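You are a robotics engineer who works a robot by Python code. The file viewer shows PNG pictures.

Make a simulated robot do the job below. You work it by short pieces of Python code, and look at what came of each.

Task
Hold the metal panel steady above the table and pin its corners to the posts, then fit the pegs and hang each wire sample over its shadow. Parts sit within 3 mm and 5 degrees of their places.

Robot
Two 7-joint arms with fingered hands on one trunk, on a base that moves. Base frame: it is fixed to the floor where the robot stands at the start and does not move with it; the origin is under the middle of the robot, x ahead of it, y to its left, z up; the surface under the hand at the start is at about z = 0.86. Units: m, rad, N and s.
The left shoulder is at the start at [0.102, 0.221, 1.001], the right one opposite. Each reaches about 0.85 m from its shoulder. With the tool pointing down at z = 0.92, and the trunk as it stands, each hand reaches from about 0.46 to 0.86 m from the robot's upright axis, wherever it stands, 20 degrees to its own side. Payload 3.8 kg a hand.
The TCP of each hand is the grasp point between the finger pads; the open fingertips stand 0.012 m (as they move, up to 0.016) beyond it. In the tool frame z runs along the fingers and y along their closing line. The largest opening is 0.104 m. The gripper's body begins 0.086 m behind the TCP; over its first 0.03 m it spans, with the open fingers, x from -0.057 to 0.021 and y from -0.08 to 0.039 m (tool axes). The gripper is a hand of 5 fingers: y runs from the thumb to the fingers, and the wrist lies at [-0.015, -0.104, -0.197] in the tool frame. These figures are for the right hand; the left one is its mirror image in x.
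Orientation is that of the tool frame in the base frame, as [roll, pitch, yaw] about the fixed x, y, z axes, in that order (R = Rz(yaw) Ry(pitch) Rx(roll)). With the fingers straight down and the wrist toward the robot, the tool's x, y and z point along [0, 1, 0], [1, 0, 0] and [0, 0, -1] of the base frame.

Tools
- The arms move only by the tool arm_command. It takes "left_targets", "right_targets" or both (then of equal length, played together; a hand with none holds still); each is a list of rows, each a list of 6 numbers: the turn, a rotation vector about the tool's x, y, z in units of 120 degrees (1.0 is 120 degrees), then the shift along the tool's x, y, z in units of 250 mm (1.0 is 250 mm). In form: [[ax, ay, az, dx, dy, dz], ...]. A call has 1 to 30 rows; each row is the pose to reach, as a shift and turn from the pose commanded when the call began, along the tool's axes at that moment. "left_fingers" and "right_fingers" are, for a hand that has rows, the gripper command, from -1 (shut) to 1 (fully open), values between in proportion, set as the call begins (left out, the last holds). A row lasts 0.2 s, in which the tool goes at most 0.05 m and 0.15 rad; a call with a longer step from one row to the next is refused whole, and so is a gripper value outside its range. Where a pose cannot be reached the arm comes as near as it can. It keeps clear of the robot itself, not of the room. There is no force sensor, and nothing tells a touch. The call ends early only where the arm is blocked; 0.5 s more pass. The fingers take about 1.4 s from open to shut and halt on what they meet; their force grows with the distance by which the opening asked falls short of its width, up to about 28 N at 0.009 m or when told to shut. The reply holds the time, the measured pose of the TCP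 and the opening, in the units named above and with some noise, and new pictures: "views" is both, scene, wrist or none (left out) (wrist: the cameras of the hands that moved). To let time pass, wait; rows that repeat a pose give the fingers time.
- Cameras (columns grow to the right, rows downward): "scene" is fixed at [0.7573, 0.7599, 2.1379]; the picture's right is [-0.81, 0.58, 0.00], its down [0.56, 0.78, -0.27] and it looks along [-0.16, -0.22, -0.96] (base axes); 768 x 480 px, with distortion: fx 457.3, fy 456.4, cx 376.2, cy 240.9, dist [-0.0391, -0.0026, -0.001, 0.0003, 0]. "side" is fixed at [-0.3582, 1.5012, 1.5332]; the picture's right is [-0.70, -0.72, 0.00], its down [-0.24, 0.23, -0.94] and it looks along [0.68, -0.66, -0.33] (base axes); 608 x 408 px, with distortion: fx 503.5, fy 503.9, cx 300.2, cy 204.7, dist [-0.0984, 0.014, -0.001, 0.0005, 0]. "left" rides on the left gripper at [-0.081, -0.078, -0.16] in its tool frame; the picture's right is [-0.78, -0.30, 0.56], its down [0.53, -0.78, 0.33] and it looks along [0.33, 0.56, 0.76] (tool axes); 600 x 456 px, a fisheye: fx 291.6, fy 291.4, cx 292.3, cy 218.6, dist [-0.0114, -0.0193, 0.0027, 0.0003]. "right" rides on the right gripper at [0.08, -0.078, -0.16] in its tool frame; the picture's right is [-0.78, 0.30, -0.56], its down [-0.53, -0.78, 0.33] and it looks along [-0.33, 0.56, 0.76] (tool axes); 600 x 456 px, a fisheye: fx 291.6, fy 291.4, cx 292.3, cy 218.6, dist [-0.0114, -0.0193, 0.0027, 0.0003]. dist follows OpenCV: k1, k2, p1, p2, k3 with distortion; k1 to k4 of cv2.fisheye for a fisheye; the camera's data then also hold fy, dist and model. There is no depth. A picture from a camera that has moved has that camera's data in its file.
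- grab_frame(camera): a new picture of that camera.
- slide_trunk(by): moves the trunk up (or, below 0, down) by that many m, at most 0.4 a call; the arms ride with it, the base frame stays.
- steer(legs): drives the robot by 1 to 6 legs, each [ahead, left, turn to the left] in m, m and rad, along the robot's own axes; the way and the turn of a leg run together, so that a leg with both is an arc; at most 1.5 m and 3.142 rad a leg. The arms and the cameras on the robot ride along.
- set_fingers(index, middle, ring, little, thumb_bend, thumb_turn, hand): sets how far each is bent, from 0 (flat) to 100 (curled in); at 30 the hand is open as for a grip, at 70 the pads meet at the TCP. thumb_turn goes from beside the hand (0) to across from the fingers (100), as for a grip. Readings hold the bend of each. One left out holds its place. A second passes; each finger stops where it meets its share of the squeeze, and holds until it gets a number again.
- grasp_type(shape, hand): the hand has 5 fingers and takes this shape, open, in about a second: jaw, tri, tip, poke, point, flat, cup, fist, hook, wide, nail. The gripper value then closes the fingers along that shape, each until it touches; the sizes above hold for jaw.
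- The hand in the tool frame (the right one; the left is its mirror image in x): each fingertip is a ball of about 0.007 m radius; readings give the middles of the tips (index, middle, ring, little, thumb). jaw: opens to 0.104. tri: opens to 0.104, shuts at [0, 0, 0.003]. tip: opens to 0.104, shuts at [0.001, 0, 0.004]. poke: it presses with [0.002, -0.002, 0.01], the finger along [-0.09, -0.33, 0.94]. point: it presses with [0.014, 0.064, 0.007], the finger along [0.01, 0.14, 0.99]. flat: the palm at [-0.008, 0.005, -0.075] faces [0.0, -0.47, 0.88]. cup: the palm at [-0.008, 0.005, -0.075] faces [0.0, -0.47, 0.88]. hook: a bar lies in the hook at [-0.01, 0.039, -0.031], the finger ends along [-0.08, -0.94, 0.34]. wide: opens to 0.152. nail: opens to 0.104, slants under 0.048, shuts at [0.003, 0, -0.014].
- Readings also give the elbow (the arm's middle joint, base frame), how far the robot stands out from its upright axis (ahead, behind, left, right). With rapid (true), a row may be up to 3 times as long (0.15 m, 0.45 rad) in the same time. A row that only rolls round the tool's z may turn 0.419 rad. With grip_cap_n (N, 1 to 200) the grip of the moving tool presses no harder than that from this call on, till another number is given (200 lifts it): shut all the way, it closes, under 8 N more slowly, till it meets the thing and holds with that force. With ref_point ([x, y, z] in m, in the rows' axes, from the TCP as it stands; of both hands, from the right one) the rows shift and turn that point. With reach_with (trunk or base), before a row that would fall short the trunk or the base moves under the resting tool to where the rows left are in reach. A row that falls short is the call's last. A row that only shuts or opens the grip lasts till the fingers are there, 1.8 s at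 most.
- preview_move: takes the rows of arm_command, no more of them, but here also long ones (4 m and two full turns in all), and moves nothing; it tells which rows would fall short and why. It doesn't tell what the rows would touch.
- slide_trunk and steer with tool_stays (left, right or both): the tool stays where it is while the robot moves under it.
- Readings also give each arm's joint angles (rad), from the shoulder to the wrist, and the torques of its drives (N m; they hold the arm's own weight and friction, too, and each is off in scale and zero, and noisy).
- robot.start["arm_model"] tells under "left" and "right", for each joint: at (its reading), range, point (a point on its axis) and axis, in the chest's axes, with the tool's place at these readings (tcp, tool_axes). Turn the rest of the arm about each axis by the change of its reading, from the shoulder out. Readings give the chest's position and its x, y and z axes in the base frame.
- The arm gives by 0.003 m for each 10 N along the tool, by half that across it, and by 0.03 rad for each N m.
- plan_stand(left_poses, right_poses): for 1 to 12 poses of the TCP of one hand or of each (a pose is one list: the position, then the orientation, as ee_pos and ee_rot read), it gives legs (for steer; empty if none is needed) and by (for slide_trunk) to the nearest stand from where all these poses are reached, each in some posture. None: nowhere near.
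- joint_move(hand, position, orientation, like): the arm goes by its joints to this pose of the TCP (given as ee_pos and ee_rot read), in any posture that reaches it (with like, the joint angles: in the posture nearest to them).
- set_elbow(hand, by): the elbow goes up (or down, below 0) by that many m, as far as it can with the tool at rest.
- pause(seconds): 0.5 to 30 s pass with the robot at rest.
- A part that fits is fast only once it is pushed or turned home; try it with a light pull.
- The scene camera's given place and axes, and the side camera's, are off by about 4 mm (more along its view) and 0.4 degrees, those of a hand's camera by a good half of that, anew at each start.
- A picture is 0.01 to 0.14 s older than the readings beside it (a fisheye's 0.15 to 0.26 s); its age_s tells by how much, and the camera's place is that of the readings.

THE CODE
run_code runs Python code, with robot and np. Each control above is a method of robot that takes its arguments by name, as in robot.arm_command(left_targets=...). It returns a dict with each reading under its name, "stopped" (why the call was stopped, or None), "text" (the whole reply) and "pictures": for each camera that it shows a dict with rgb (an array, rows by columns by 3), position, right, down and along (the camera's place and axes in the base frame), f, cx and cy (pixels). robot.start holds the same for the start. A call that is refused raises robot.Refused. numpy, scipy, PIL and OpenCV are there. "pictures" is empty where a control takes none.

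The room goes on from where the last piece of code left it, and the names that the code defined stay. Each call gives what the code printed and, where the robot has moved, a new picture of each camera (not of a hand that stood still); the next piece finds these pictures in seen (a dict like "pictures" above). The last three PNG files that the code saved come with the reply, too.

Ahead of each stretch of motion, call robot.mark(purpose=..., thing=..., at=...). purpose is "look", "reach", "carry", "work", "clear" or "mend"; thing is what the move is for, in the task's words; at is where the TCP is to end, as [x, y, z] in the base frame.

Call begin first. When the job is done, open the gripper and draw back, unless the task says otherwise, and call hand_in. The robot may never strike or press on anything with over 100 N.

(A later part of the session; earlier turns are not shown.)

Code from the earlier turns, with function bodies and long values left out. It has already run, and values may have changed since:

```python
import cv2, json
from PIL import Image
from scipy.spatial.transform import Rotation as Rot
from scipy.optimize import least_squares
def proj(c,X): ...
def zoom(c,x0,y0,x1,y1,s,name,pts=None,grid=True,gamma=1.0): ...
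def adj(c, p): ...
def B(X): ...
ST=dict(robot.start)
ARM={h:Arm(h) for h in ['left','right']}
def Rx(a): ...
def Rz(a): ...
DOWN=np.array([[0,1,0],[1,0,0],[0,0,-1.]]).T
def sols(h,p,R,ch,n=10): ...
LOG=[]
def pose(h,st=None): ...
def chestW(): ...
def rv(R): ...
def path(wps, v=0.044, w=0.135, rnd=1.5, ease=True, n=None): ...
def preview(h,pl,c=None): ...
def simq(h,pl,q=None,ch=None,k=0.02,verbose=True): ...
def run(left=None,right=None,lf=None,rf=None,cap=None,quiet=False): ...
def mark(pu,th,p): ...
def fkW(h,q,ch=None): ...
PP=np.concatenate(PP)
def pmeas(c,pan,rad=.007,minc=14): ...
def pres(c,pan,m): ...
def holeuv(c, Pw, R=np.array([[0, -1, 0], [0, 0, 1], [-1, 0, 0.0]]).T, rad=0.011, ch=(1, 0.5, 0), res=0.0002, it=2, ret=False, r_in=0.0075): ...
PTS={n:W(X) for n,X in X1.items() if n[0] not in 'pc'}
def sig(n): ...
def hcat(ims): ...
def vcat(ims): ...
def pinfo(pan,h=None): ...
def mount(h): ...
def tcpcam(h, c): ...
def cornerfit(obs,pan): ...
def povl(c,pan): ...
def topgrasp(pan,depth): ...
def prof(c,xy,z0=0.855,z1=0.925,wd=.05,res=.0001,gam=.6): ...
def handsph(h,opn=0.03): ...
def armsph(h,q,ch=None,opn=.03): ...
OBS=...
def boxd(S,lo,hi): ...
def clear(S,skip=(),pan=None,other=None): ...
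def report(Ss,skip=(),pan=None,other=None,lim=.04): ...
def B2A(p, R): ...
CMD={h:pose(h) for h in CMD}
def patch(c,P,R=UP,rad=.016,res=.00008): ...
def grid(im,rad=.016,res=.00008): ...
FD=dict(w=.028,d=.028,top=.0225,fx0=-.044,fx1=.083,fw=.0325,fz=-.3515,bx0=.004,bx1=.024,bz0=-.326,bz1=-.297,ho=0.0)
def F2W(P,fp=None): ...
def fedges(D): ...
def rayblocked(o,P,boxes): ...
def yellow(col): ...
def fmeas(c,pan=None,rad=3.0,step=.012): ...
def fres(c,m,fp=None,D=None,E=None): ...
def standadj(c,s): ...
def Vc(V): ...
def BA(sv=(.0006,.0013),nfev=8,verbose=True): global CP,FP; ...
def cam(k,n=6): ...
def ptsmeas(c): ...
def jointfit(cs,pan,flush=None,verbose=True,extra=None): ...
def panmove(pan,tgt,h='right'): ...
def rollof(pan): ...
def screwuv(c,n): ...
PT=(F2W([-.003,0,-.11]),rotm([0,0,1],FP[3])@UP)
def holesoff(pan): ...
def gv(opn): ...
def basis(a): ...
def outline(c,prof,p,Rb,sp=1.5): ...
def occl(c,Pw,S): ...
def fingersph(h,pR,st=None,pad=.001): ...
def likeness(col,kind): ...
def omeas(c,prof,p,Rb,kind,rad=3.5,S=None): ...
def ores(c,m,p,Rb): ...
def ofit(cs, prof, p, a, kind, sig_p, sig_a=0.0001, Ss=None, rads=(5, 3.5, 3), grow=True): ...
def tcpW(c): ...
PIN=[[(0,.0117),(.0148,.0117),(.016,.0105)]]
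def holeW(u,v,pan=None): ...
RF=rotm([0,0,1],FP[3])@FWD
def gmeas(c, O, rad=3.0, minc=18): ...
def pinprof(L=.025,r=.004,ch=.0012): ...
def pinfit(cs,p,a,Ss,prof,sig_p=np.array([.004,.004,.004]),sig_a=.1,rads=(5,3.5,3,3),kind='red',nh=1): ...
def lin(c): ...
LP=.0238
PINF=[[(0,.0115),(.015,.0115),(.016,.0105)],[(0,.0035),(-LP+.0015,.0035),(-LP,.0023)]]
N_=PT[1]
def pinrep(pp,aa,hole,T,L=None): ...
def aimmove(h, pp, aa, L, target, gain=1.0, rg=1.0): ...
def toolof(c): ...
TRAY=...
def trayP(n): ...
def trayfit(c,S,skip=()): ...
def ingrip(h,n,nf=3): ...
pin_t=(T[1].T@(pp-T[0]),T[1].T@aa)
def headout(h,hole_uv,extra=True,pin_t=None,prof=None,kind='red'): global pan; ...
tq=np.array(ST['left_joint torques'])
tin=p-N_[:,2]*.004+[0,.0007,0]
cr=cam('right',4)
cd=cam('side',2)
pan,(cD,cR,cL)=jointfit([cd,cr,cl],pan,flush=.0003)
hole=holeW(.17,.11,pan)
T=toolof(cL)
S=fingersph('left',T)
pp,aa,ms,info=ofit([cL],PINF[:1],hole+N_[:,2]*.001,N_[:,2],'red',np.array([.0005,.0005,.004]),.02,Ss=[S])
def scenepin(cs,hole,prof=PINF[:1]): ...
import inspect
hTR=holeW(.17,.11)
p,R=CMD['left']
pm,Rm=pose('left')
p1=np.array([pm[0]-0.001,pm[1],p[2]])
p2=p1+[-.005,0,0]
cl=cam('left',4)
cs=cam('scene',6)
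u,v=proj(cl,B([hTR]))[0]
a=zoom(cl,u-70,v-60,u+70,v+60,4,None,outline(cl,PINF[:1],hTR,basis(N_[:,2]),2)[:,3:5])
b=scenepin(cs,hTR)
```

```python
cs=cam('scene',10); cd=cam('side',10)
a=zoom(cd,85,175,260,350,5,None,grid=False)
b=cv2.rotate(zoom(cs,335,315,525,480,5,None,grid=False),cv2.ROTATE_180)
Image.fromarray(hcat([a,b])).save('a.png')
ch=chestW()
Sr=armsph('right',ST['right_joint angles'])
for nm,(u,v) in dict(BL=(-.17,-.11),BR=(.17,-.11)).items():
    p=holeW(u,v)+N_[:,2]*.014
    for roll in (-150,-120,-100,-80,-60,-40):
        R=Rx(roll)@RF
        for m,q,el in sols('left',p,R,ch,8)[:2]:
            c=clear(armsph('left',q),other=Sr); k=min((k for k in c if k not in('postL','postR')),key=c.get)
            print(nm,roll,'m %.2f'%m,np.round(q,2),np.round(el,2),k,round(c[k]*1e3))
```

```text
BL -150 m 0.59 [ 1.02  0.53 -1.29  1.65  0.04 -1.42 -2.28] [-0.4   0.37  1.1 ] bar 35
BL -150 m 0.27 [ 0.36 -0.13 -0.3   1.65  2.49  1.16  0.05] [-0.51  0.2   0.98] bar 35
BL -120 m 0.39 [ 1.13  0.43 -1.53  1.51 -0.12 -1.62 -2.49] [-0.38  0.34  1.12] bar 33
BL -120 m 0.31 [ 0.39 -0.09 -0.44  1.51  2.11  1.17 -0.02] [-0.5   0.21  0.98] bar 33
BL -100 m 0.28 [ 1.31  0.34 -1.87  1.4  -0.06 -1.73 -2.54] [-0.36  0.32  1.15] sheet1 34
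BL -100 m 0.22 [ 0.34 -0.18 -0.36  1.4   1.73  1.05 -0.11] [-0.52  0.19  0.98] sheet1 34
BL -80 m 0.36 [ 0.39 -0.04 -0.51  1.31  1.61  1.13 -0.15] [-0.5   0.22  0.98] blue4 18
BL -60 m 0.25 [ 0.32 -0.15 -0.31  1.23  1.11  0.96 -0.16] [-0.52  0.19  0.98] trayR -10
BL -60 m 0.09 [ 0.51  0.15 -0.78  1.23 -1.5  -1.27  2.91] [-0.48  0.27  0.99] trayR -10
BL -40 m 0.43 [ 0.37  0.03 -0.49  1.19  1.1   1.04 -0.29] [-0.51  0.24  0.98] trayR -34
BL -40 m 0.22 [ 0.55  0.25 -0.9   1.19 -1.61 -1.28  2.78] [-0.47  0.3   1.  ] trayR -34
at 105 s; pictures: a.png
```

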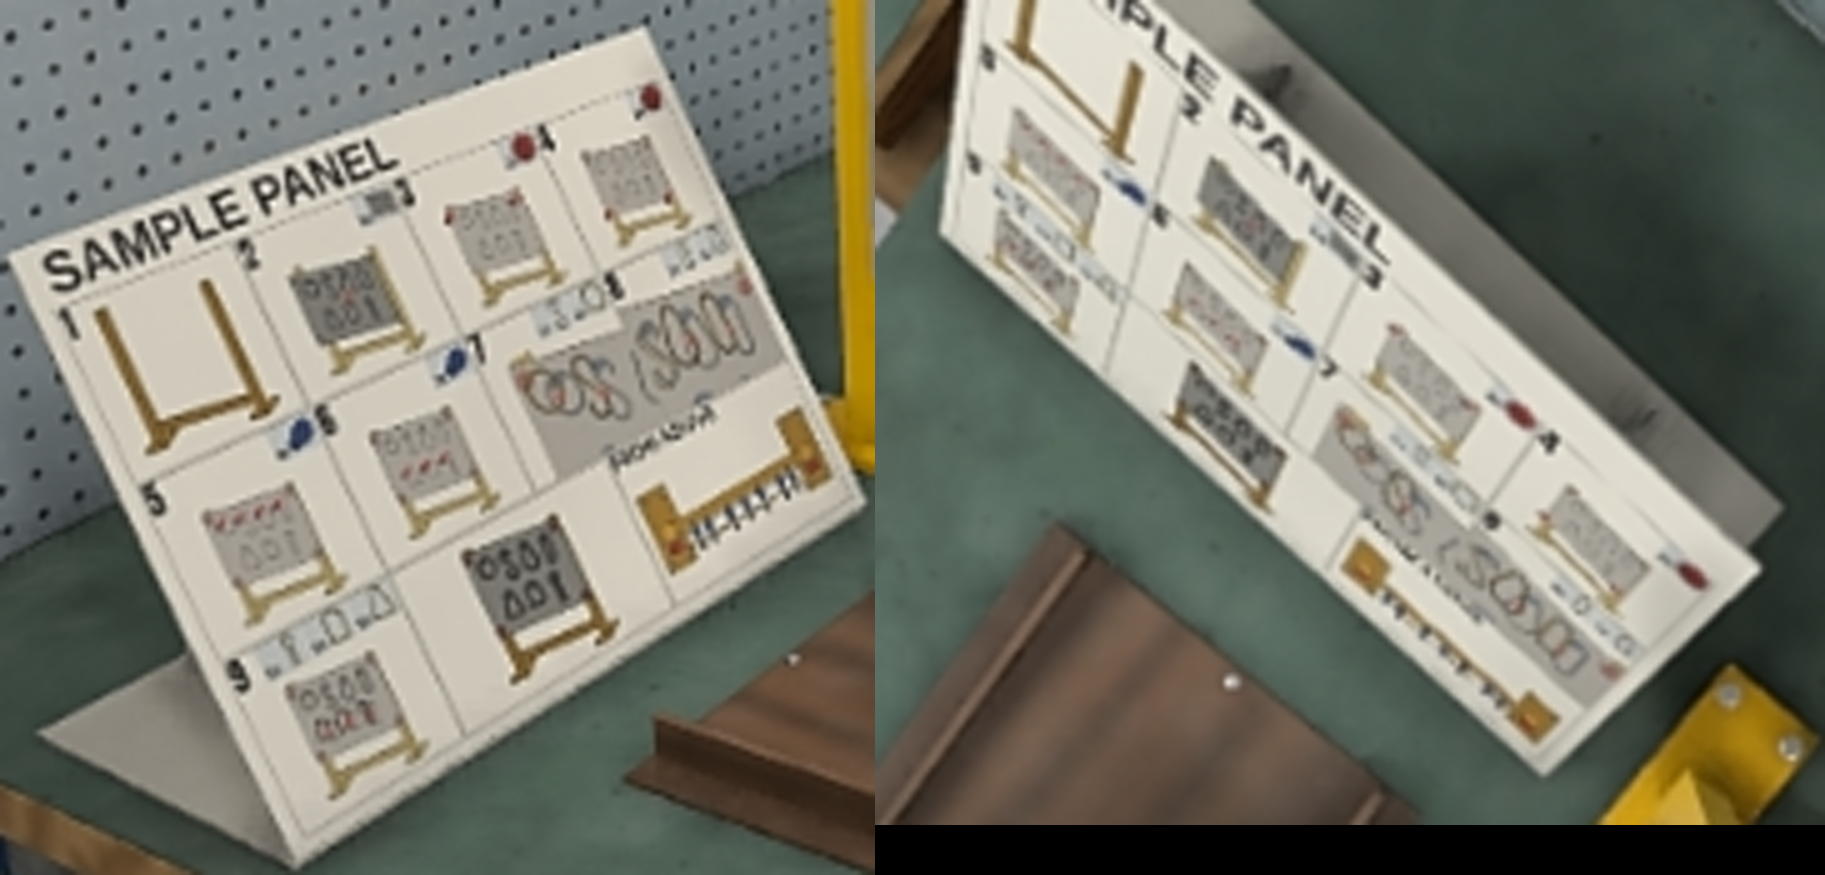

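```python
print(ARM['left'].lim.T)
for l in LOG:
    pass
pk=np.r_[TRAY['red1'],0.9026]
for yaw in (-60,-30,0,30,60):
    for m,q,el in sols('left',pk,Rz(yaw)@DOWN,ch,8)[:3]:
        c=clear(armsph('left',q,opn=.038),other=Sr,skip=('red1','trayR')); k=min(c,key=c.get)
        print('pick',yaw,'m %.2f'%m,np.round(q,2),np.round(el,2),k,round(c[k]*1e3))
p=holeW(-.17,-.11)+N_[:,2]*.014
for roll in (70,90,110,130,150,180):
    R=Rx(roll)@RF
    for m,q,el in sols('left',p,R,ch,10)[:3]:
        c=clear(armsph('left',q),other=Sr); k=min((k for k in c if k not in('postL','postR')),key=c.get)
        print('BL',roll,'m %.2f'%m,np.round(q,2),np.round(el,2),k,round(c[k]*1e3))
```

```text
[[-1.15192 -0.40143 -2.56563  0.03491 -2.86234 -2.00713 -3.00197]
 [ 2.96706  2.56563  2.56563  2.51327  2.86234  2.00713  3.00197]]
pick -60 m 0.72 [ 1.25  0.61 -1.56  1.79  1.1  -0.8   0.21] [-0.39  0.39  1.15] red0 5
pick -60 m 0.68 [ 0.52  0.28 -0.69  1.79  0.71 -1.33 -0.25] [-0.47  0.31  1.  ] red0 5
pick -30 m 0.61 [ 0.52  0.3  -0.83  1.9   0.32 -1.36  0.41] [-0.48  0.31  1.  ] trayB 17
pick -30 m 0.41 [ 1.38  0.55 -1.75  1.9  -2.45  0.99 -2.04] [-0.37  0.38  1.18] trayB 17
pick 0 m 0.41 [ 0.68  0.29 -1.06  1.87  0.12 -1.6   1.08] [-0.44  0.31  1.02] blue2 12
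pick 0 m 0.01 [ 0.28 -0.05 -0.68  1.87  2.85  1.56 -2.52] [-0.54  0.21  0.97] blue2 12
pick 30 m 0.52 [ 1.67  0.12 -2.04  1.7  -2.13  1.48 -0.89] [-0.33  0.26  1.25] blue2 15
pick 30 m 0.21 [ 0.33 -0.19 -0.72  1.7  -0.58 -1.77  1.06] [-0.52  0.17  0.98] blue2 15
pick 60 m 0.32 [ 1.62 -0.03 -2.    1.44 -1.89  1.68 -0.58] [-0.33  0.21  1.23] red0 12
pick 60 m 0.02 [ 0.43 -0.36 -0.66  1.44 -0.74 -1.99  1.48] [-0.5   0.13  1.01] red0 12
BL 70 m 0.99 [ 0.42  0.61 -0.63  1.52  0.18  0.3  -0.75] [-0.51  0.4   1.02] trayR 1
BL 70 m 0.99 [ 0.96  0.85 -1.44  1.52 -1.83 -0.6   1.69] [-0.45  0.45  1.12] trayR 1
BL 70 m 0.12 [ 0.24 -0.02  0.08  1.52  1.69 -0.69 -2.89] [-0.54  0.24  0.96] trayR 1
BL 90 m 0.90 [ 0.64  0.8  -0.92  1.61  0.73  0.12 -1.36] [-0.49  0.44  1.07] holder 11
BL 90 m 0.90 [ 0.38  0.57 -0.49  1.61 -1.29  0.24  0.38] [-0.52  0.39  1.01] holder 11
BL 90 m 0.32 [ 0.28  0.34 -0.23  1.61  1.54 -0.46 -2.69] [-0.53  0.34  0.98] holder 11
BL 110 m 0.82 [ 0.85  0.89 -1.14  1.69  0.08 -0.13 -0.83] [-0.47  0.46  1.11] holder 38
BL 110 m 0.82 [ 0.75  0.85 -1.01  1.69  0.47 -0.15 -1.28] [-0.48  0.45  1.09] holder 38
BL 110 m 0.82 [ 0.57  0.75 -0.75  1.69  0.89 -0.25 -1.87] [-0.49  0.43  1.06] holder 38
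BL 130 m 0.77 [ 1.    0.89 -1.27  1.75  0.39 -0.4  -1.31] [-0.45  0.46  1.13] bar 50
BL 130 m 0.77 [ 0.58  0.69 -0.7   1.75  0.63 -0.56 -1.93] [-0.49  0.42  1.05] bar 50
BL 130 m 0.38 [ 0.45  0.52 -0.48  1.75 -2.48  0.67  0.97] [-0.5   0.38  1.02] bar 50
BL 150 m 0.74 [ 0.84  0.76 -1.02  1.77  0.44 -0.76 -1.79] [-0.45  0.43  1.1 ] bar 45
BL 150 m 0.74 [ 1.49  0.83 -1.83  1.77  0.34 -0.59 -1.18] [-0.41  0.45  1.21] bar 45
BL 150 m 0.12 [ 0.49  0.45 -0.5   1.77 -2.74  0.91  0.88] [-0.49  0.36  1.01] bar 45
BL 180 m 0.77 [ 1.1   0.7  -1.33  1.74  0.31 -1.1  -1.91] [-0.41  0.41  1.13] bar 40
BL 180 m 0.03 [ 1.1   0.7  -1.33  1.74 -2.83  1.1   1.23] [-0.41  0.41  1.13] bar 40
at 105 s; pictures: none, as the robot has not moved
```

```python
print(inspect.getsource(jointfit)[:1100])
PANF=(pan[0].copy()*[0,1,1]+[PT[0][0],0,0],PT[1].copy())
p,R=CMD['left']
Rp=Rz(-30)@DOWN
pk=np.r_[PTS['red1'][:2]+[-.003,-.001],0.9026]
print(pk, TRAY['red1'])
wp=[(p,R),(p+[-.035,0,0],R,.025),(np.array([-.13,-.08,1.12]),Rot.from_matrix(R).as_matrix()@Rot.from_rotvec(rv(R.T@Rp)*.45).as_matrix()),(pk+[0,0,.075],Rp),(pk+[0,0,.05],Rp,.03)]
pl=path(wp)
o=simq('left',pl); print(len(pl))
report([armsph('left',q[:7],opn=.038) for q in o],pan=PANF,other=Sr)
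preview('left',pl)
```

```text
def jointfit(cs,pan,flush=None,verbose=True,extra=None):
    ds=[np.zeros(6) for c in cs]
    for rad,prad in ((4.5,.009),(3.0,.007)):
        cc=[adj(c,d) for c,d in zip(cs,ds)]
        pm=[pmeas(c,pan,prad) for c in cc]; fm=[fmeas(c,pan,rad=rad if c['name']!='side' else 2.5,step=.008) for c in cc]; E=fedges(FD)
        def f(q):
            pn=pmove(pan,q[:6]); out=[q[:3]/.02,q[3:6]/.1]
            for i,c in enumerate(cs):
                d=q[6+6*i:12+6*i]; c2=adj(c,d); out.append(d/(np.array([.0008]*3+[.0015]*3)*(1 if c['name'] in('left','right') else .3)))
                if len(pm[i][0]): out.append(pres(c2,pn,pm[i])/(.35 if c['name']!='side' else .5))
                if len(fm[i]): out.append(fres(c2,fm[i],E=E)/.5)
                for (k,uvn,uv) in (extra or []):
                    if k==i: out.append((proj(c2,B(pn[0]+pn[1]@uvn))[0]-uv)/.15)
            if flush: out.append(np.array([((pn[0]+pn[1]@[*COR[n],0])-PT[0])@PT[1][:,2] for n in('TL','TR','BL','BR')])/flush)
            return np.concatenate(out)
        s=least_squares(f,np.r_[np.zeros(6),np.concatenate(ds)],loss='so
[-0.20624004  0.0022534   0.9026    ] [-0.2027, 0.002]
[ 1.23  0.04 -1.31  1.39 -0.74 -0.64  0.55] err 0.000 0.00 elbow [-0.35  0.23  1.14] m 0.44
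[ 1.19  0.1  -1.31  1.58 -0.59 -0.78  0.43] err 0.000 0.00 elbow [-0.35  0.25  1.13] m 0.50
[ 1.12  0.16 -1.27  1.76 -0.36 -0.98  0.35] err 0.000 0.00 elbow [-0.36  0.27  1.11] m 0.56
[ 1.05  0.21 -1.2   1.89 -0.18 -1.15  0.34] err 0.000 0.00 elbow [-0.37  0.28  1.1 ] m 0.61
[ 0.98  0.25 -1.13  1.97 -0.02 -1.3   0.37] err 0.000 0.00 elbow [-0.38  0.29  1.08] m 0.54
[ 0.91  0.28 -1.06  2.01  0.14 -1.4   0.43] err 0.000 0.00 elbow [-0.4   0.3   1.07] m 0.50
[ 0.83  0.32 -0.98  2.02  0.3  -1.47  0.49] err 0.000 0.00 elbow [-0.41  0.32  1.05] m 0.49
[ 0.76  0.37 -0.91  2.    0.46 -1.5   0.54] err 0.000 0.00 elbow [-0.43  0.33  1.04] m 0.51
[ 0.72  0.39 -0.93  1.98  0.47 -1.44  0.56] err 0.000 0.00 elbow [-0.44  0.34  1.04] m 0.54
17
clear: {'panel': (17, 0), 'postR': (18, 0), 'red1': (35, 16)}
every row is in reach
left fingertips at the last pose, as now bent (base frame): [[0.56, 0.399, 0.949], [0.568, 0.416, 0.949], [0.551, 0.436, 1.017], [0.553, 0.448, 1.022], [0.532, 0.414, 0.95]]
at 105 s; pictures: scene, side
```

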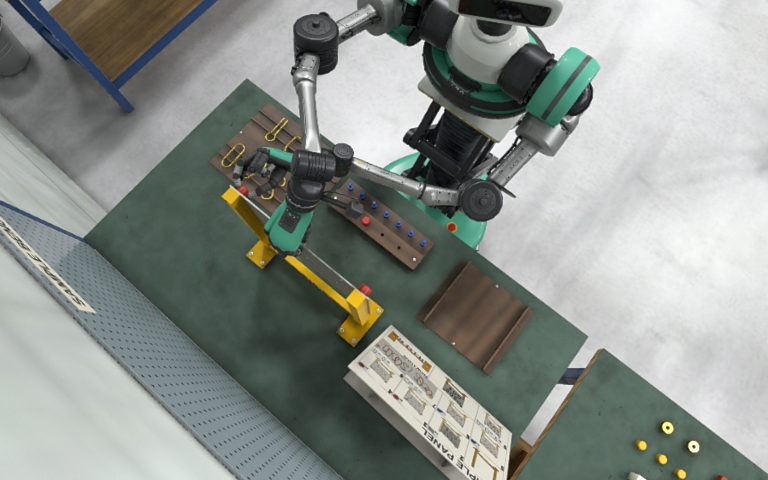

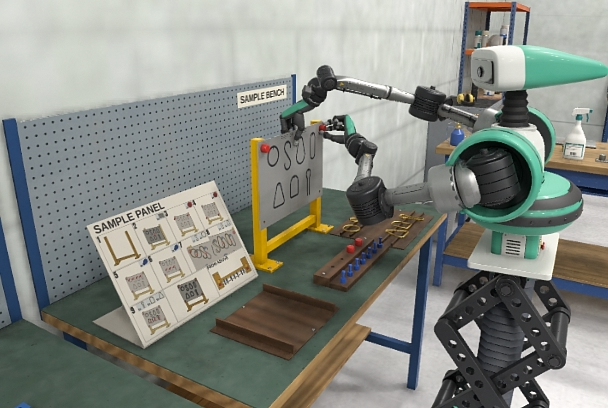

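```python
mark('clear','top right pin',p+[-.035,0,0])
r=run(left=[CMD['left']],lf=gv(.038),cap=200,quiet=True)
mark('reach','bottom left pin',pk)
r=run(left=pl)
pt,c2=ingrip('left','red1')
print(np.round(ST['left_fingertips'],4))
u,v=proj(c2,B([trayP('red1')]))[0]
zoom(c2,u-110,v-110,u+110,v+70,4,'a.png',outline(c2,PIN,trayP('red1'),np.eye(3),2)[:,3:5]);
```

```text
["left joints allow a turn about the tool's z of: [1.222, -1.047]"]
["left joints allow a turn about the tool's z of: [3.491, -1.047]"]
left p [-0.2055  0.0023  0.9529] dp [0.7 0.  0.3] dr [ 0.07 -0.21 -0.08] open 0.0385 q [ 0.72  0.4  -0.93  1.98  0.47 -1.44  0.56] el [-0.44  0.34  1.04]
n [66] rms [0.22] grow [-0.06] cam corr [-2.1 -2.6 -0.8 -0.1  0.   1.6] in tool [ 0.1 -1.5 66.2] at [-0.2028  0.0018  0.8895]
[[-0.0092  0.0264  0.0035]
 [ 0.0091  0.0276  0.0039]
 [ 0.0248 -0.0062 -0.0557]
 [ 0.0368 -0.0082 -0.0624]
 [ 0.0002 -0.0266  0.0028]]
at 111 s; pictures: scene, left, side, a.png
```

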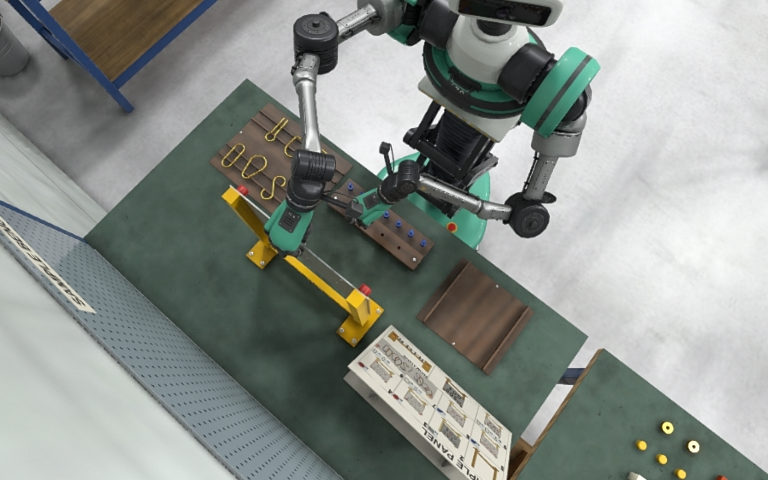

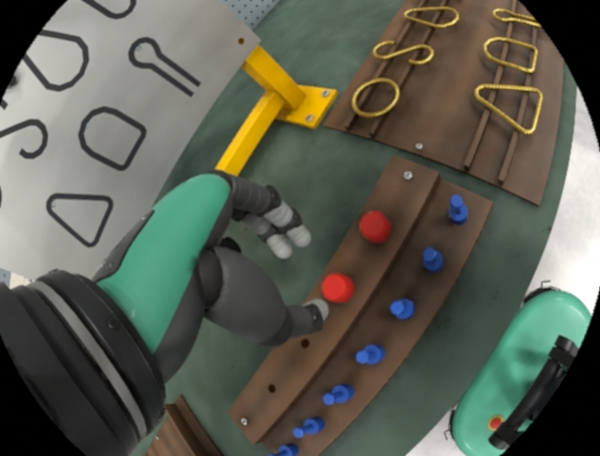

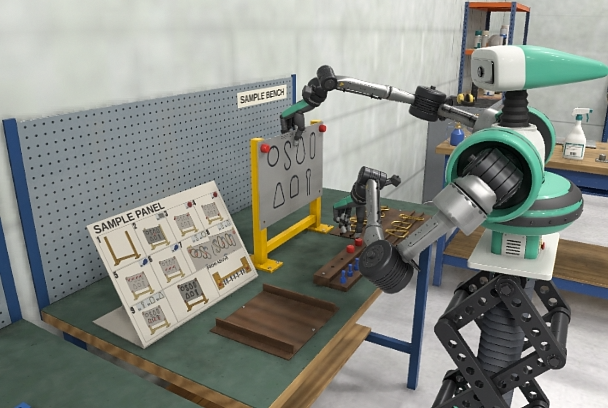

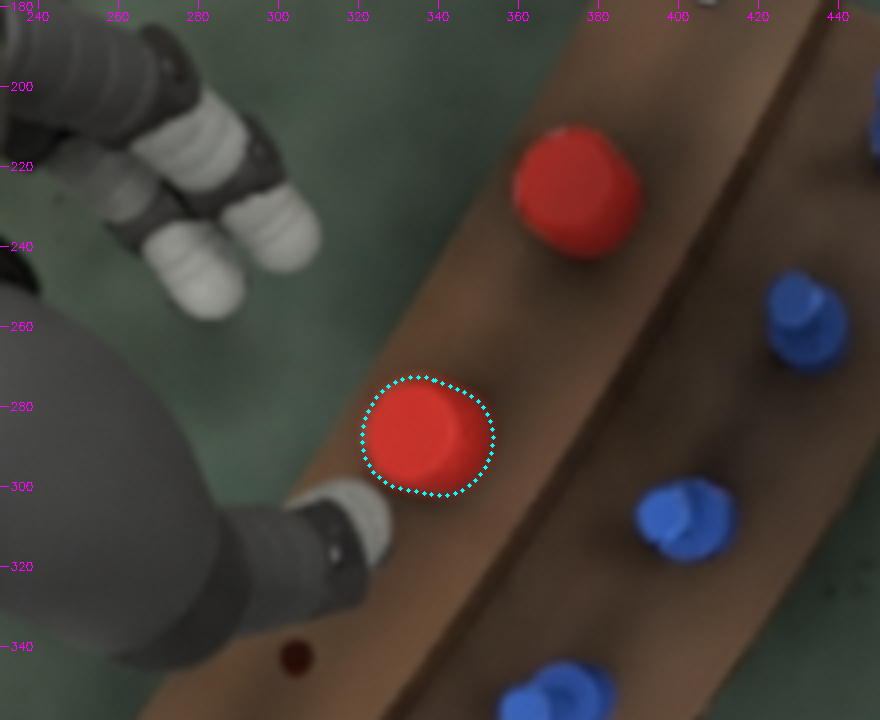

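```python
SV={'A':c2}
print(pin_t)
p,R=CMD['left']
g=p+R@(pt-np.array([0,.0005,.0145]))
print(g)
r=run(left=path([(p,R),(g+[0,0,.015],R,.03),(g,R,.012)],rnd=1))
pt2,c3=ingrip('left','red1')
u,v=proj(c3,B([trayP('red1')]))[0]
zoom(c3,u-110,v-90,u+110,v+70,4,'a.png',outline(c3,PIN,trayP('red1'),np.eye(3),2)[:,3:5]);
```

```text
(array([0.0009998 , 0.00137022, 0.01378072]), array([ 0.00986355,  0.04546435, -0.99891727]))
[-0.20792011  0.0033377   0.90093259]
["left joints allow a turn about the tool's z of: [3.491, -1.222]"]
left p [-0.2066  0.0023  0.9016] dp [ 1.4 -1.   0.7] dr [ 0.17 -0.27 -0.08] open 0.0385 q [ 0.64  0.41 -0.98  1.92  0.4  -1.31  0.56] el [-0.46  0.34  1.02]
n [81] rms [0.32] grow [0.1] cam corr [-0.5 -1.9  0.9 -1.6  0.   2.1] in tool [ 1.7  1.2 14. ] at [-0.2025  0.0017  0.8895]
at 112 s; pictures: scene, left, side, a.png
```

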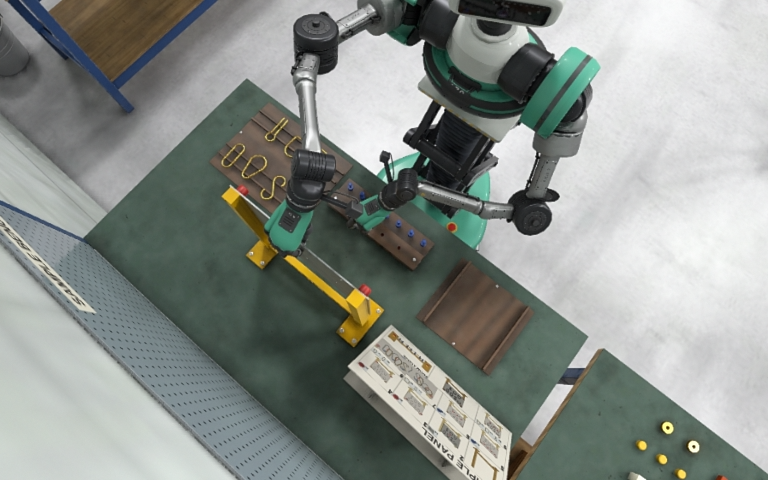

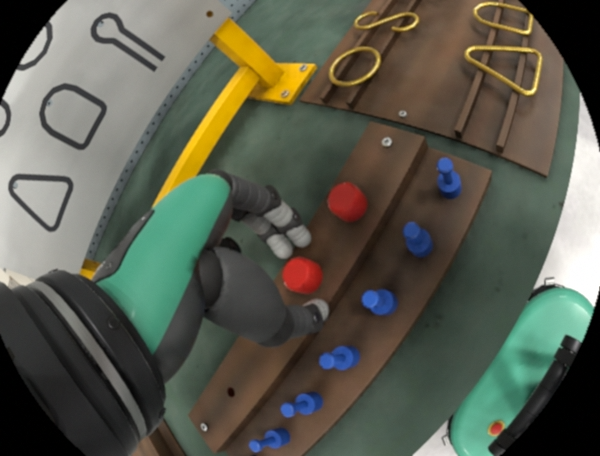

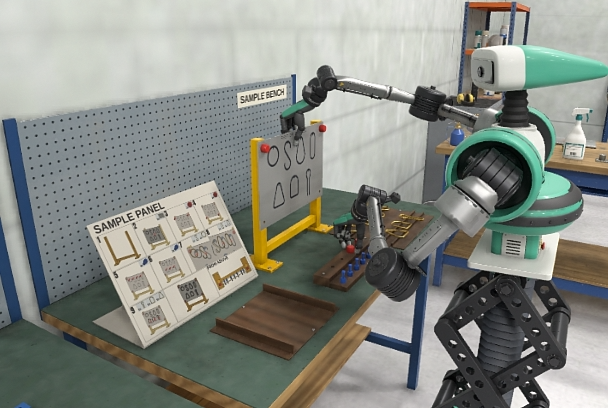

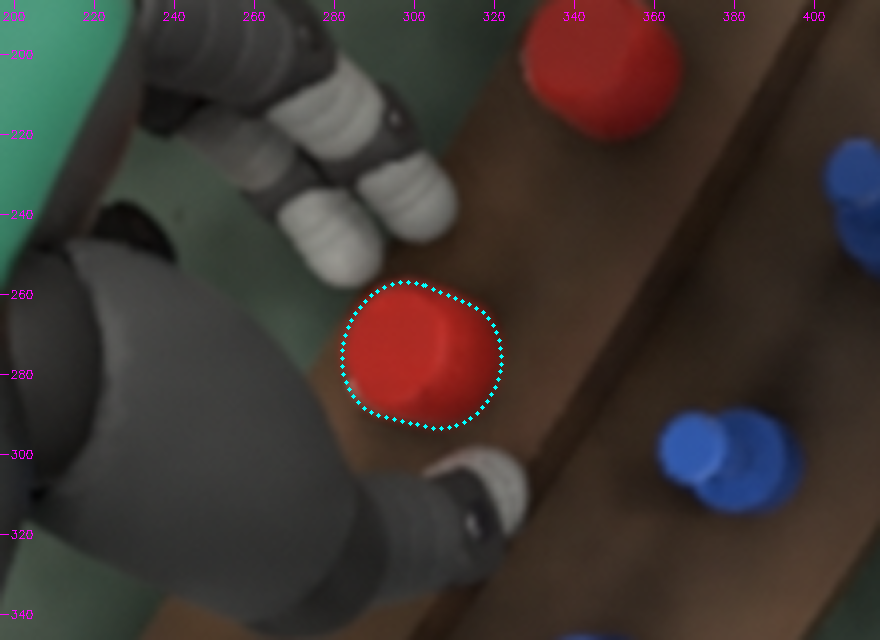

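```python
SV['B']=c3
def slerp(R0,R1,s): return R0@Rot.from_rotvec(rv(R0.T@R1)*s).as_matrix()
hBL=holeW(-.17,-.11,PANF); hBR=holeW(.17,-.11,PANF)
p,R=CMD['left']; Rb=Rx(135)@RF
pre=hBL+N_[:,2]*(LP+.014+.025)
pl=path([(p,R),(p+[0,0,.045],R,.02),(np.array([-.16,.10,1.0]),slerp(R,Rb,.55)),(pre+N_[:,2]*.025,Rb),(pre,Rb,.025)])
o=simq('left',pl); print(len(pl))
def withpart(h,q,opn,L=.04,r=.005):
    S=armsph(h,q,opn=opn); p,R,_=fkW(h,q); return np.r_[S,[np.r_[p+R[:,2]*(L-.004),r]]]
report([withpart('left',q[:7],.02) for q in o[3:]],pan=PANF,other=Sr,skip=('red1',))
preview('left',pl)
```

```text
[ 0.65  0.42 -0.97  1.93  0.41 -1.33  0.56] err 0.000 0.00 elbow [-0.46  0.34  1.03] m 0.59
[ 0.75  0.43 -0.98  1.99  0.47 -1.42  0.5 ] err 0.000 0.00 elbow [-0.44  0.35  1.05] m 0.52
[ 0.86  0.53 -1.08  2.05  0.44 -1.4   0.24] err 0.000 0.00 elbow [-0.42  0.37  1.07] m 0.46
[ 0.94  0.64 -1.17  2.12  0.39 -1.33 -0.03] err 0.000 0.00 elbow [-0.42  0.4   1.1 ] m 0.39
[ 1.    0.78 -1.26  2.18  0.32 -1.19 -0.32] err 0.000 0.00 elbow [-0.44  0.43  1.12] m 0.33
[ 1.02  0.91 -1.34  2.16  0.23 -0.95 -0.62] err 0.000 0.00 elbow [-0.45  0.46  1.14] m 0.35
[ 1.05  1.02 -1.41  2.09  0.16 -0.67 -0.93] err 0.000 0.00 elbow [-0.47  0.48  1.15] m 0.42
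[ 1.1   1.   -1.45  1.95  0.2  -0.51 -1.1 ] err 0.000 0.00 elbow [-0.47  0.48  1.16] m 0.56
22
clear: {'trayR': (19, 0), 'panel': (22, 18), 'postL': (22, 18)}
every row is in reach
left fingertips at the last pose, as now bent (base frame): [[0.649, 0.6, 0.978], [0.653, 0.587, 0.99], [0.592, 0.582, 1.025], [0.588, 0.573, 1.034], [0.64, 0.629, 1.022]]
at 112 s; pictures: scene, side
```

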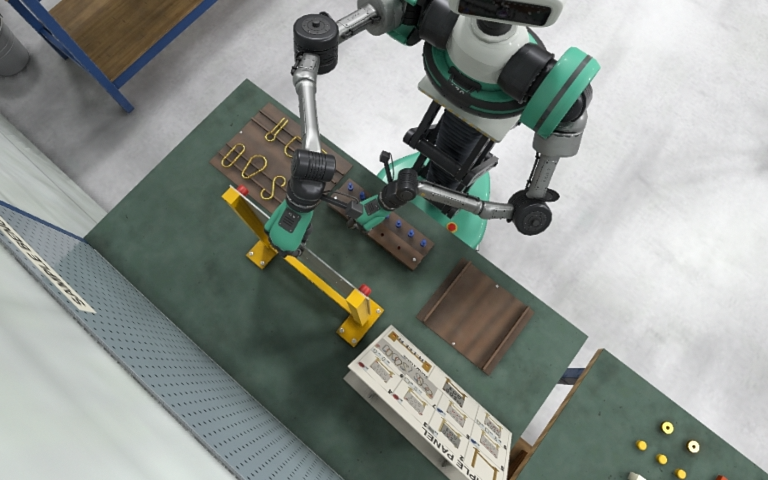

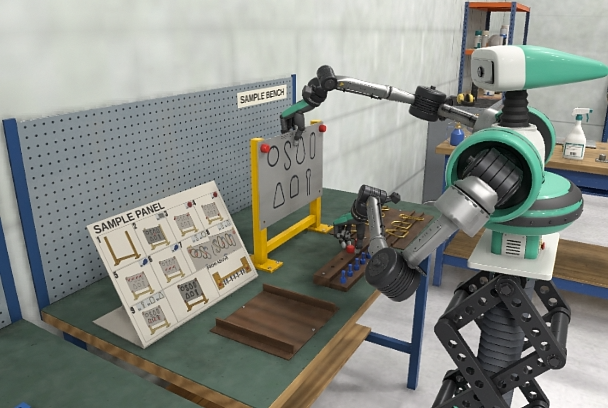

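```python
def camfit(c,pn=None,S=None,verbose=True):
    pn=pn or PANF; d=np.zeros(6); E=fedges(FD)
    for rad,prad in ((4.5,.009),(3.0,.007)):
        c2=adj(c,d); pm=pmeas(c2,pn,prad); fm=fmeas(c2,pn,rad=rad,step=.008)
        if S is not None and len(pm[0]):
            ok=~occl(c2,pn[0]+np.c_[PP[pm[0]],0*pm[0]]@pn[1].T,S); pm=(pm[0][ok],pm[1][ok])
        def f(q):
            c2=adj(c,q); out=[q/np.array([.0015]*3+[.002]*3)]
            if len(pm[0]): out.append(pres(c2,pn,pm)/.35)
            if len(fm): out.append(fres(c2,fm,E=E)/.6)
            return np.concatenate(out)
        d=least_squares(f,d,loss='soft_l1',x_scale=1e-3).x
    c2=adj(c,d)
    if verbose: print('  cam: pan',len(pm[0]),'%.2f'%(np.std(pres(c2,pn,pm)) if len(pm[0]) else 0),'frame',len(fm),'%.2f'%(np.median(np.abs(fres(c2,fm)))*1.48 if len(fm) else 0),np.round(d*1e3,1))
    return c2
r=run(left=[CMD['left']],lf=-1)
mark('carry','bottom left pin',hBL+N_[:,2]*.014)
r=run(left=pl)
TRAY.pop('red1'); OBS.pop('red1')
c=camfit(cam('left',6)); T=toolof(c); S=fingersph('left',T)
pp,aa,ms=pinfit([c],T[0]+T[1]@[.001,.0013,.014],-T[1][:,2],[S],PINF)
pinrep(pp,aa,hBL,T)
uvh,Pw,dia,con=holeuv(c,hBL,ret=True); print('hole seen at',np.round(N_.T@(Pw-hBL)*1e3,1),dia)
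u,v=proj(c,B([pp]))[0]
zoom(c,u-80,v-70,u+80,v+70,6,'a.png',np.r_[outline(c,PINF,pp,basis(aa),2)[:,3:5],proj(c,B([hBL]))]);
```

```text
["left joints allow a turn about the tool's z of: [3.491, -1.222]"]
left p [-0.2067  0.0022  0.9017] dp [ 1.2 -1.2  0.8] dr [ 0.17 -0.27 -0.08] open 0.016 q [ 0.64  0.41 -0.98  1.92  0.4  -1.31  0.56] el [-0.46  0.34  1.02]
["left joints allow a turn about the tool's z of: [2.793, -2.967]"]
left p [-0.063   0.1698  1.0025] dp [0.  1.1 0.9] dr [-0.03 -0.15 -0.11] open 0.0145 q [ 1.12  1.01 -1.47  1.95  0.19 -0.51 -1.08] el [-0.47  0.48  1.16]
  cam: pan 69 0.08 frame 158 0.42 [ 0.7  3.1 -0.3  1.6  2.5  1.2]
  n [(28, 0)] rms [0.19] grow [-0.12]
  head [ 3.5  4.1 46. ] tip [ 5.7  4.  22.3] axis [-5.3  0.2] in tool [ 4.   2.  14.6] [4.  4.1]
hole seen at [-0.3  0.9  0. ] 0.007599614842160554
at 119 s; pictures: scene, left, side, a.png
```

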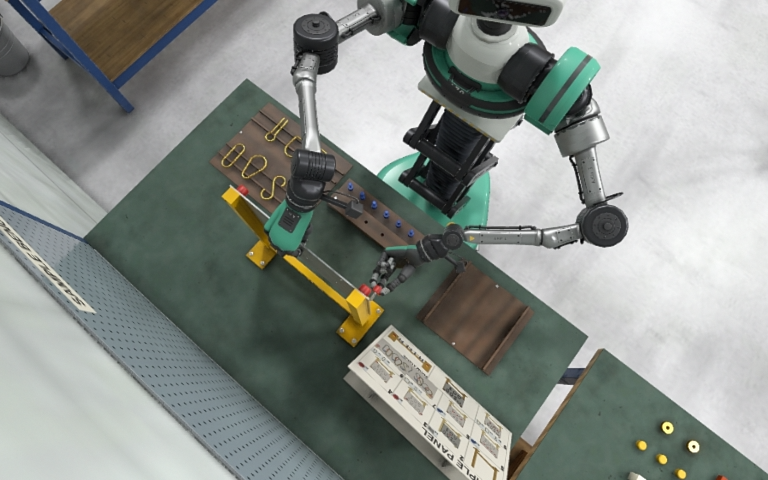

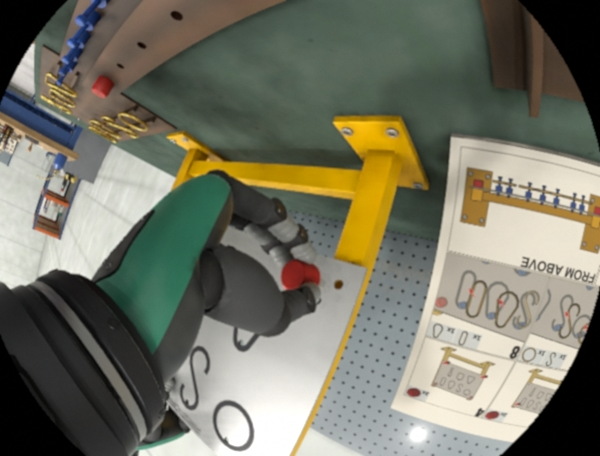

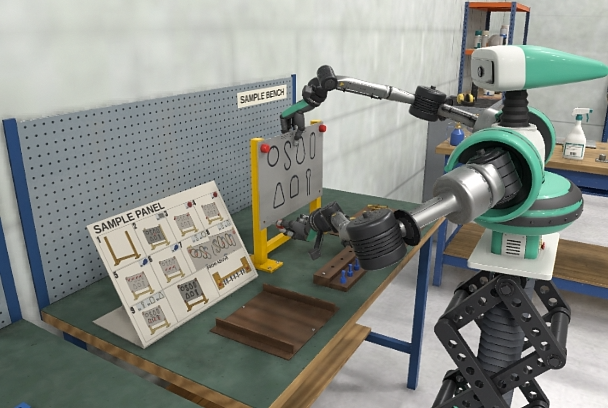

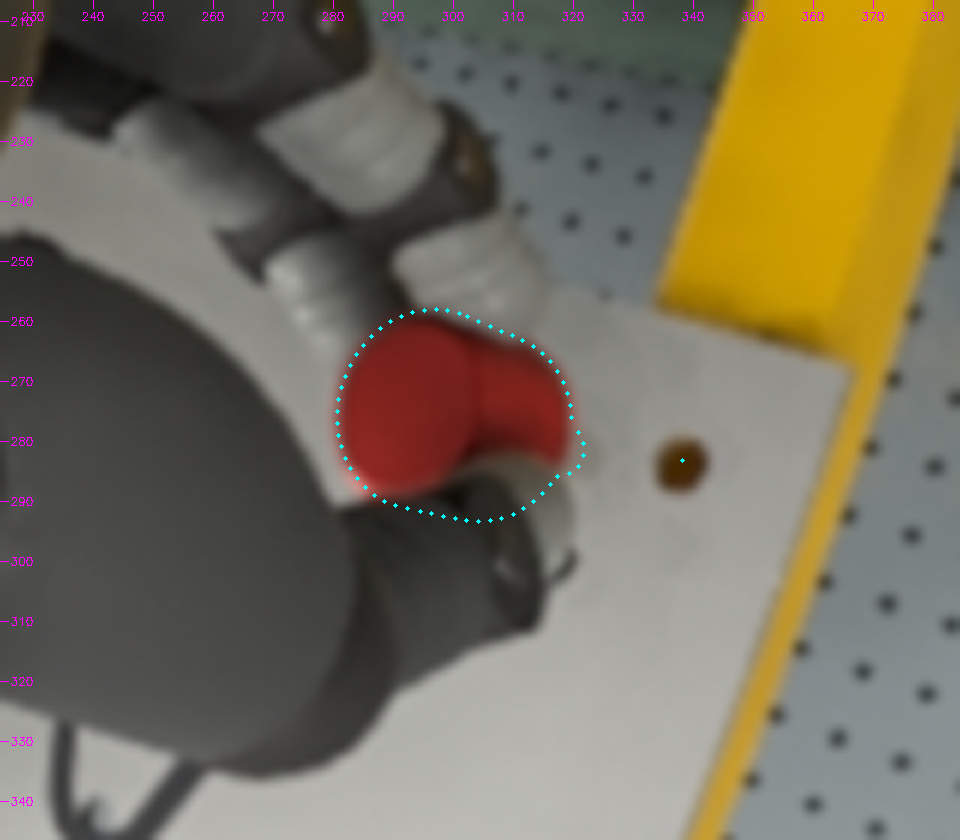

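```python
c=camfit(cam('left',20)); T=toolof(c); S=fingersph('left',T)
cs=cam('scene',16); cd=cam('side',16)
def enh(c,x0,y0,x1,y1,s,lo=None,hi=None,pts=None):
    im=c['rgbf'] if 'rgbf' in c else c['rgb'].astype(float); sub=im[int(y0):int(y1),int(x0):int(x1)]
    lo=np.percentile(sub,2) if lo is None else lo; hi=np.percentile(sub,99) if hi is None else hi
    return zoom(np.clip((im-lo)/(hi-lo)*255,0,255).astype(np.uint8),x0,y0,x1,y1,s,None,pts)
p0=T[0]+T[1]@[.0015,.0013,.014]; a0=-T[1][:,2]
a=enh(c,275,250,350,305,10,100,170)
u,v=proj(cs,B([p0]))[0]; b=zoom(cs,u-22,v-18,u+18,v+18,14,None,outline(cs,PINF,p0,basis(a0),1)[:,3:5])
u,v=proj(cd,B([p0]))[0]; d=zoom(cd,u-20,v-18,u+20,v+18,14,None,outline(cd,PINF,p0,basis(a0),1)[:,3:5])
e=enh(c,275,250,350,305,10,0,200,outline(c,PINF,p0,basis(a0),2)[:,3:5])
Image.fromarray(vcat([hcat([a,e]),hcat([b,d])])).save('a.png')
```

```text
cam: pan 69 0.08 frame 158 0.42 [ 0.7  3.1 -0.3  1.6  2.5  1.2]
at 119 s; pictures: a.png
```

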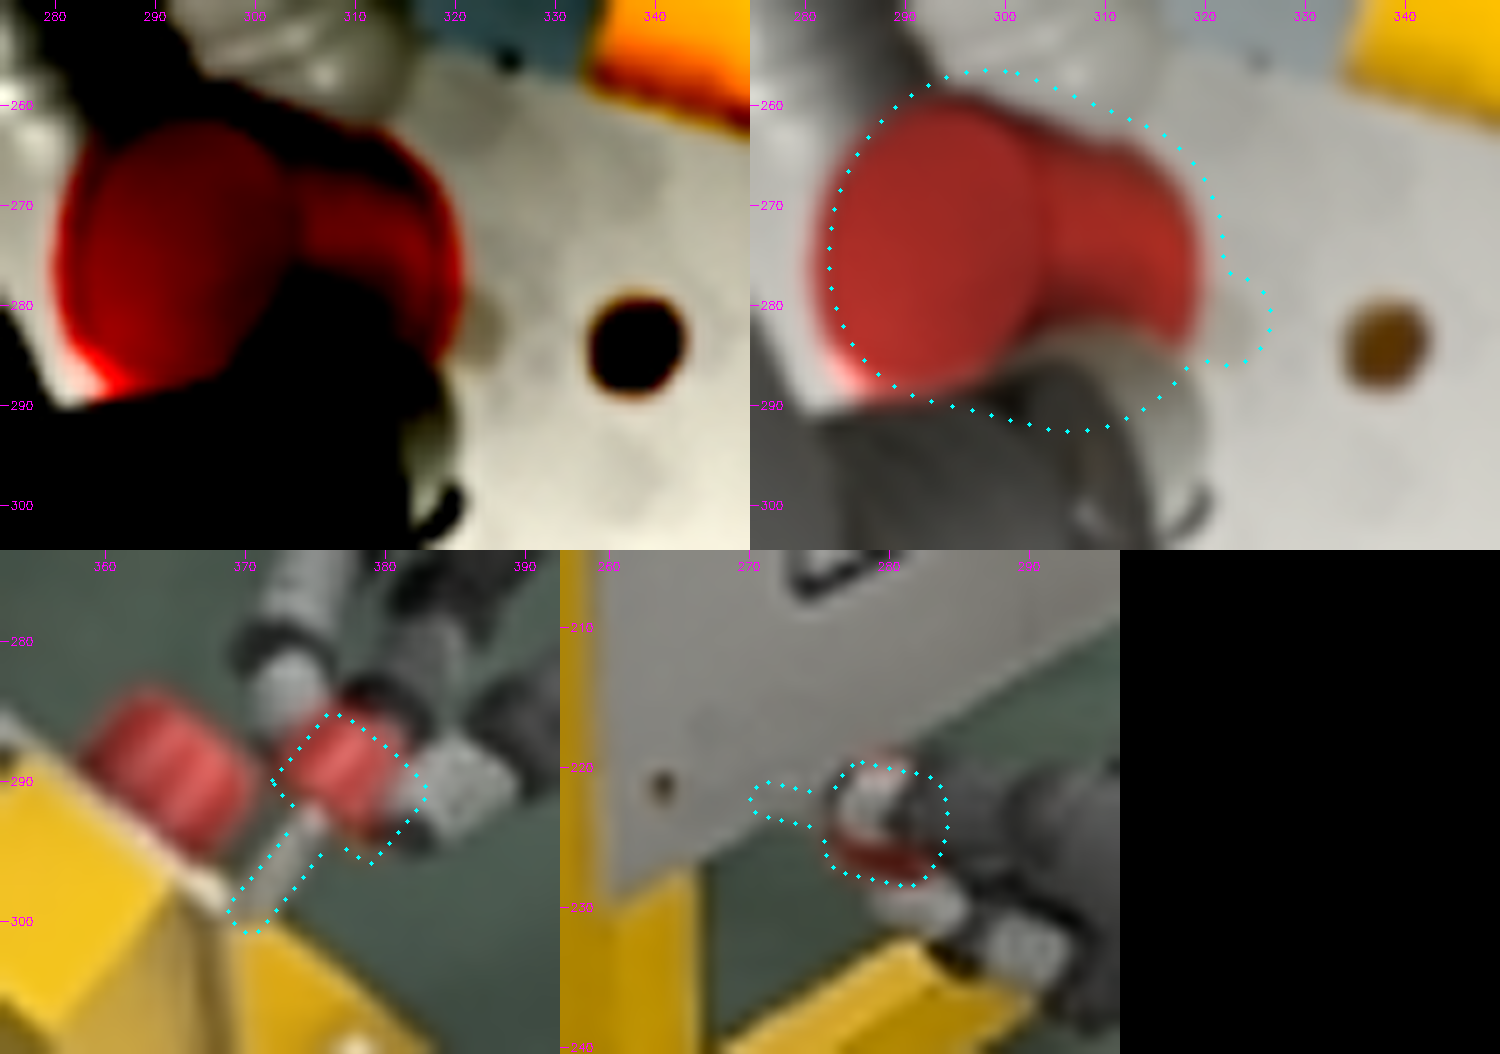

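```python
gmeas.__defaults__=(3.0,6)
pp,aa,ms=pinfit([c,cs],T[0]+T[1]@[.003,.001,.014],-T[1][:,2],[S,S],PINF)
pinrep(pp,aa,hBL,T)
pp1,aa1,ms1=pinfit([c],pp,aa,[S],PINF); pinrep(pp1,aa1,hBL,T)
e=enh(c,275,250,350,305,10,90,180,outline(c,PINF,pp,basis(aa),2)[:,3:5])
u,v=proj(cs,B([p0]))[0]; b=zoom(cs,u-22,v-18,u+18,v+18,14,None,outline(cs,PINF,pp,basis(aa),1)[:,3:5])
Image.fromarray(hcat([e,b])).save('a.png')
print(np.round(ST['left_fingertips'],4))
```

```text
n [(33, 17), (12, 6)] rms [0.45, 0.69] grow [-0.5   0.29]
  head [ 1.5  4.1 48.1] tip [ 1.2  4.2 24.3] axis [ 0.7 -0.3] in tool [ 2.5  0.6 12.5] [ 0.  -0.5]
  n [(27, 16)] rms [0.45] grow [-0.37]
  head [ 2.4  4.  46.8] tip [ 1.9  4.1 23. ] axis [ 1.  -0.3] in tool [ 3.1  1.3 13.8] [-0.2 -0.8]
[[-0.0074  0.0117  0.0039]
 [ 0.0087  0.0165  0.004 ]
 [ 0.0253 -0.0043 -0.0663]
 [ 0.0365 -0.0053 -0.0707]
 [ 0.0007 -0.0149  0.0025]]
at 119 s; pictures: a.png
```

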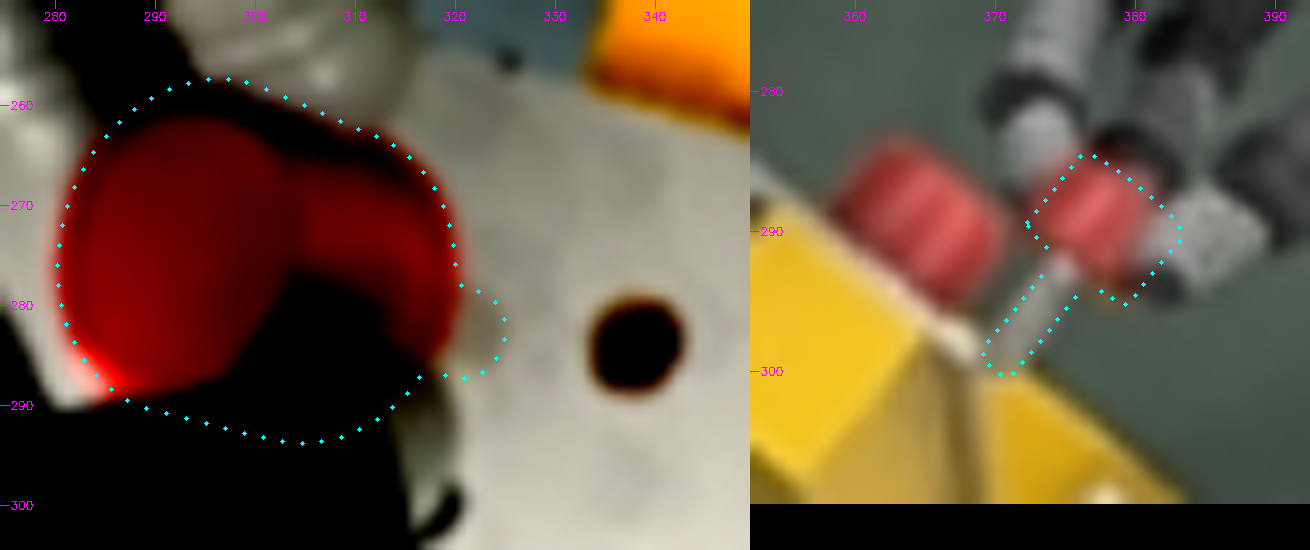

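```python
pp=(pp+pp1)/2; aa=(aa+aa1); aa/=np.linalg.norm(aa)
pin_t=(T[1].T@(pp-T[0]),T[1].T@aa)
tg=hBL+N_@[0,.0007,.0045]
p1,R1=aimmove('left',pp,aa,LP,tg,rg=0)
r=run(left=path([CMD['left'],(p1,R1)],v=.012,rnd=1))
c=camfit(cam('left',12)); T=toolof(c); S=fingersph('left',T)
pp,aa=T[0]+T[1]@pin_t[0],T[1]@pin_t[1]; pinrep(pp,aa,hBL,T)
e=enh(c,275,250,350,305,12,40,180,np.r_[outline(c,PINF,pp,basis(aa),2)[:,3:5],proj(c,B([hBL+N_@[.004*np.cos(t),.004*np.sin(t),0] for t in np.arange(0,6.28,.5)]))])
Image.fromarray(e).save('a.png')
```

```text
["left joints allow a turn about the tool's z of: [3.142, -3.142]"]
left p [-0.0429  0.1709  0.9986] dp [1.  0.6 0.4] dr [-0.03 -0.11  0.08] open 0.0145 q [ 1.15  0.96 -1.48  1.87  0.23 -0.47 -1.11] el [-0.45  0.47  1.16]
  cam: pan 58 0.09 frame 157 0.44 [-3.2  1.3 -2.9 -0.7  1.4  2.8]
  head [ 1.   1.5 29.6] tip [0.6 1.6 5.8] axis [ 0.9 -0.4] in tool [ 2.8  0.9 13.2] [-0.1 -0.7]
at 120 s; pictures: scene, left, side, a.png
```

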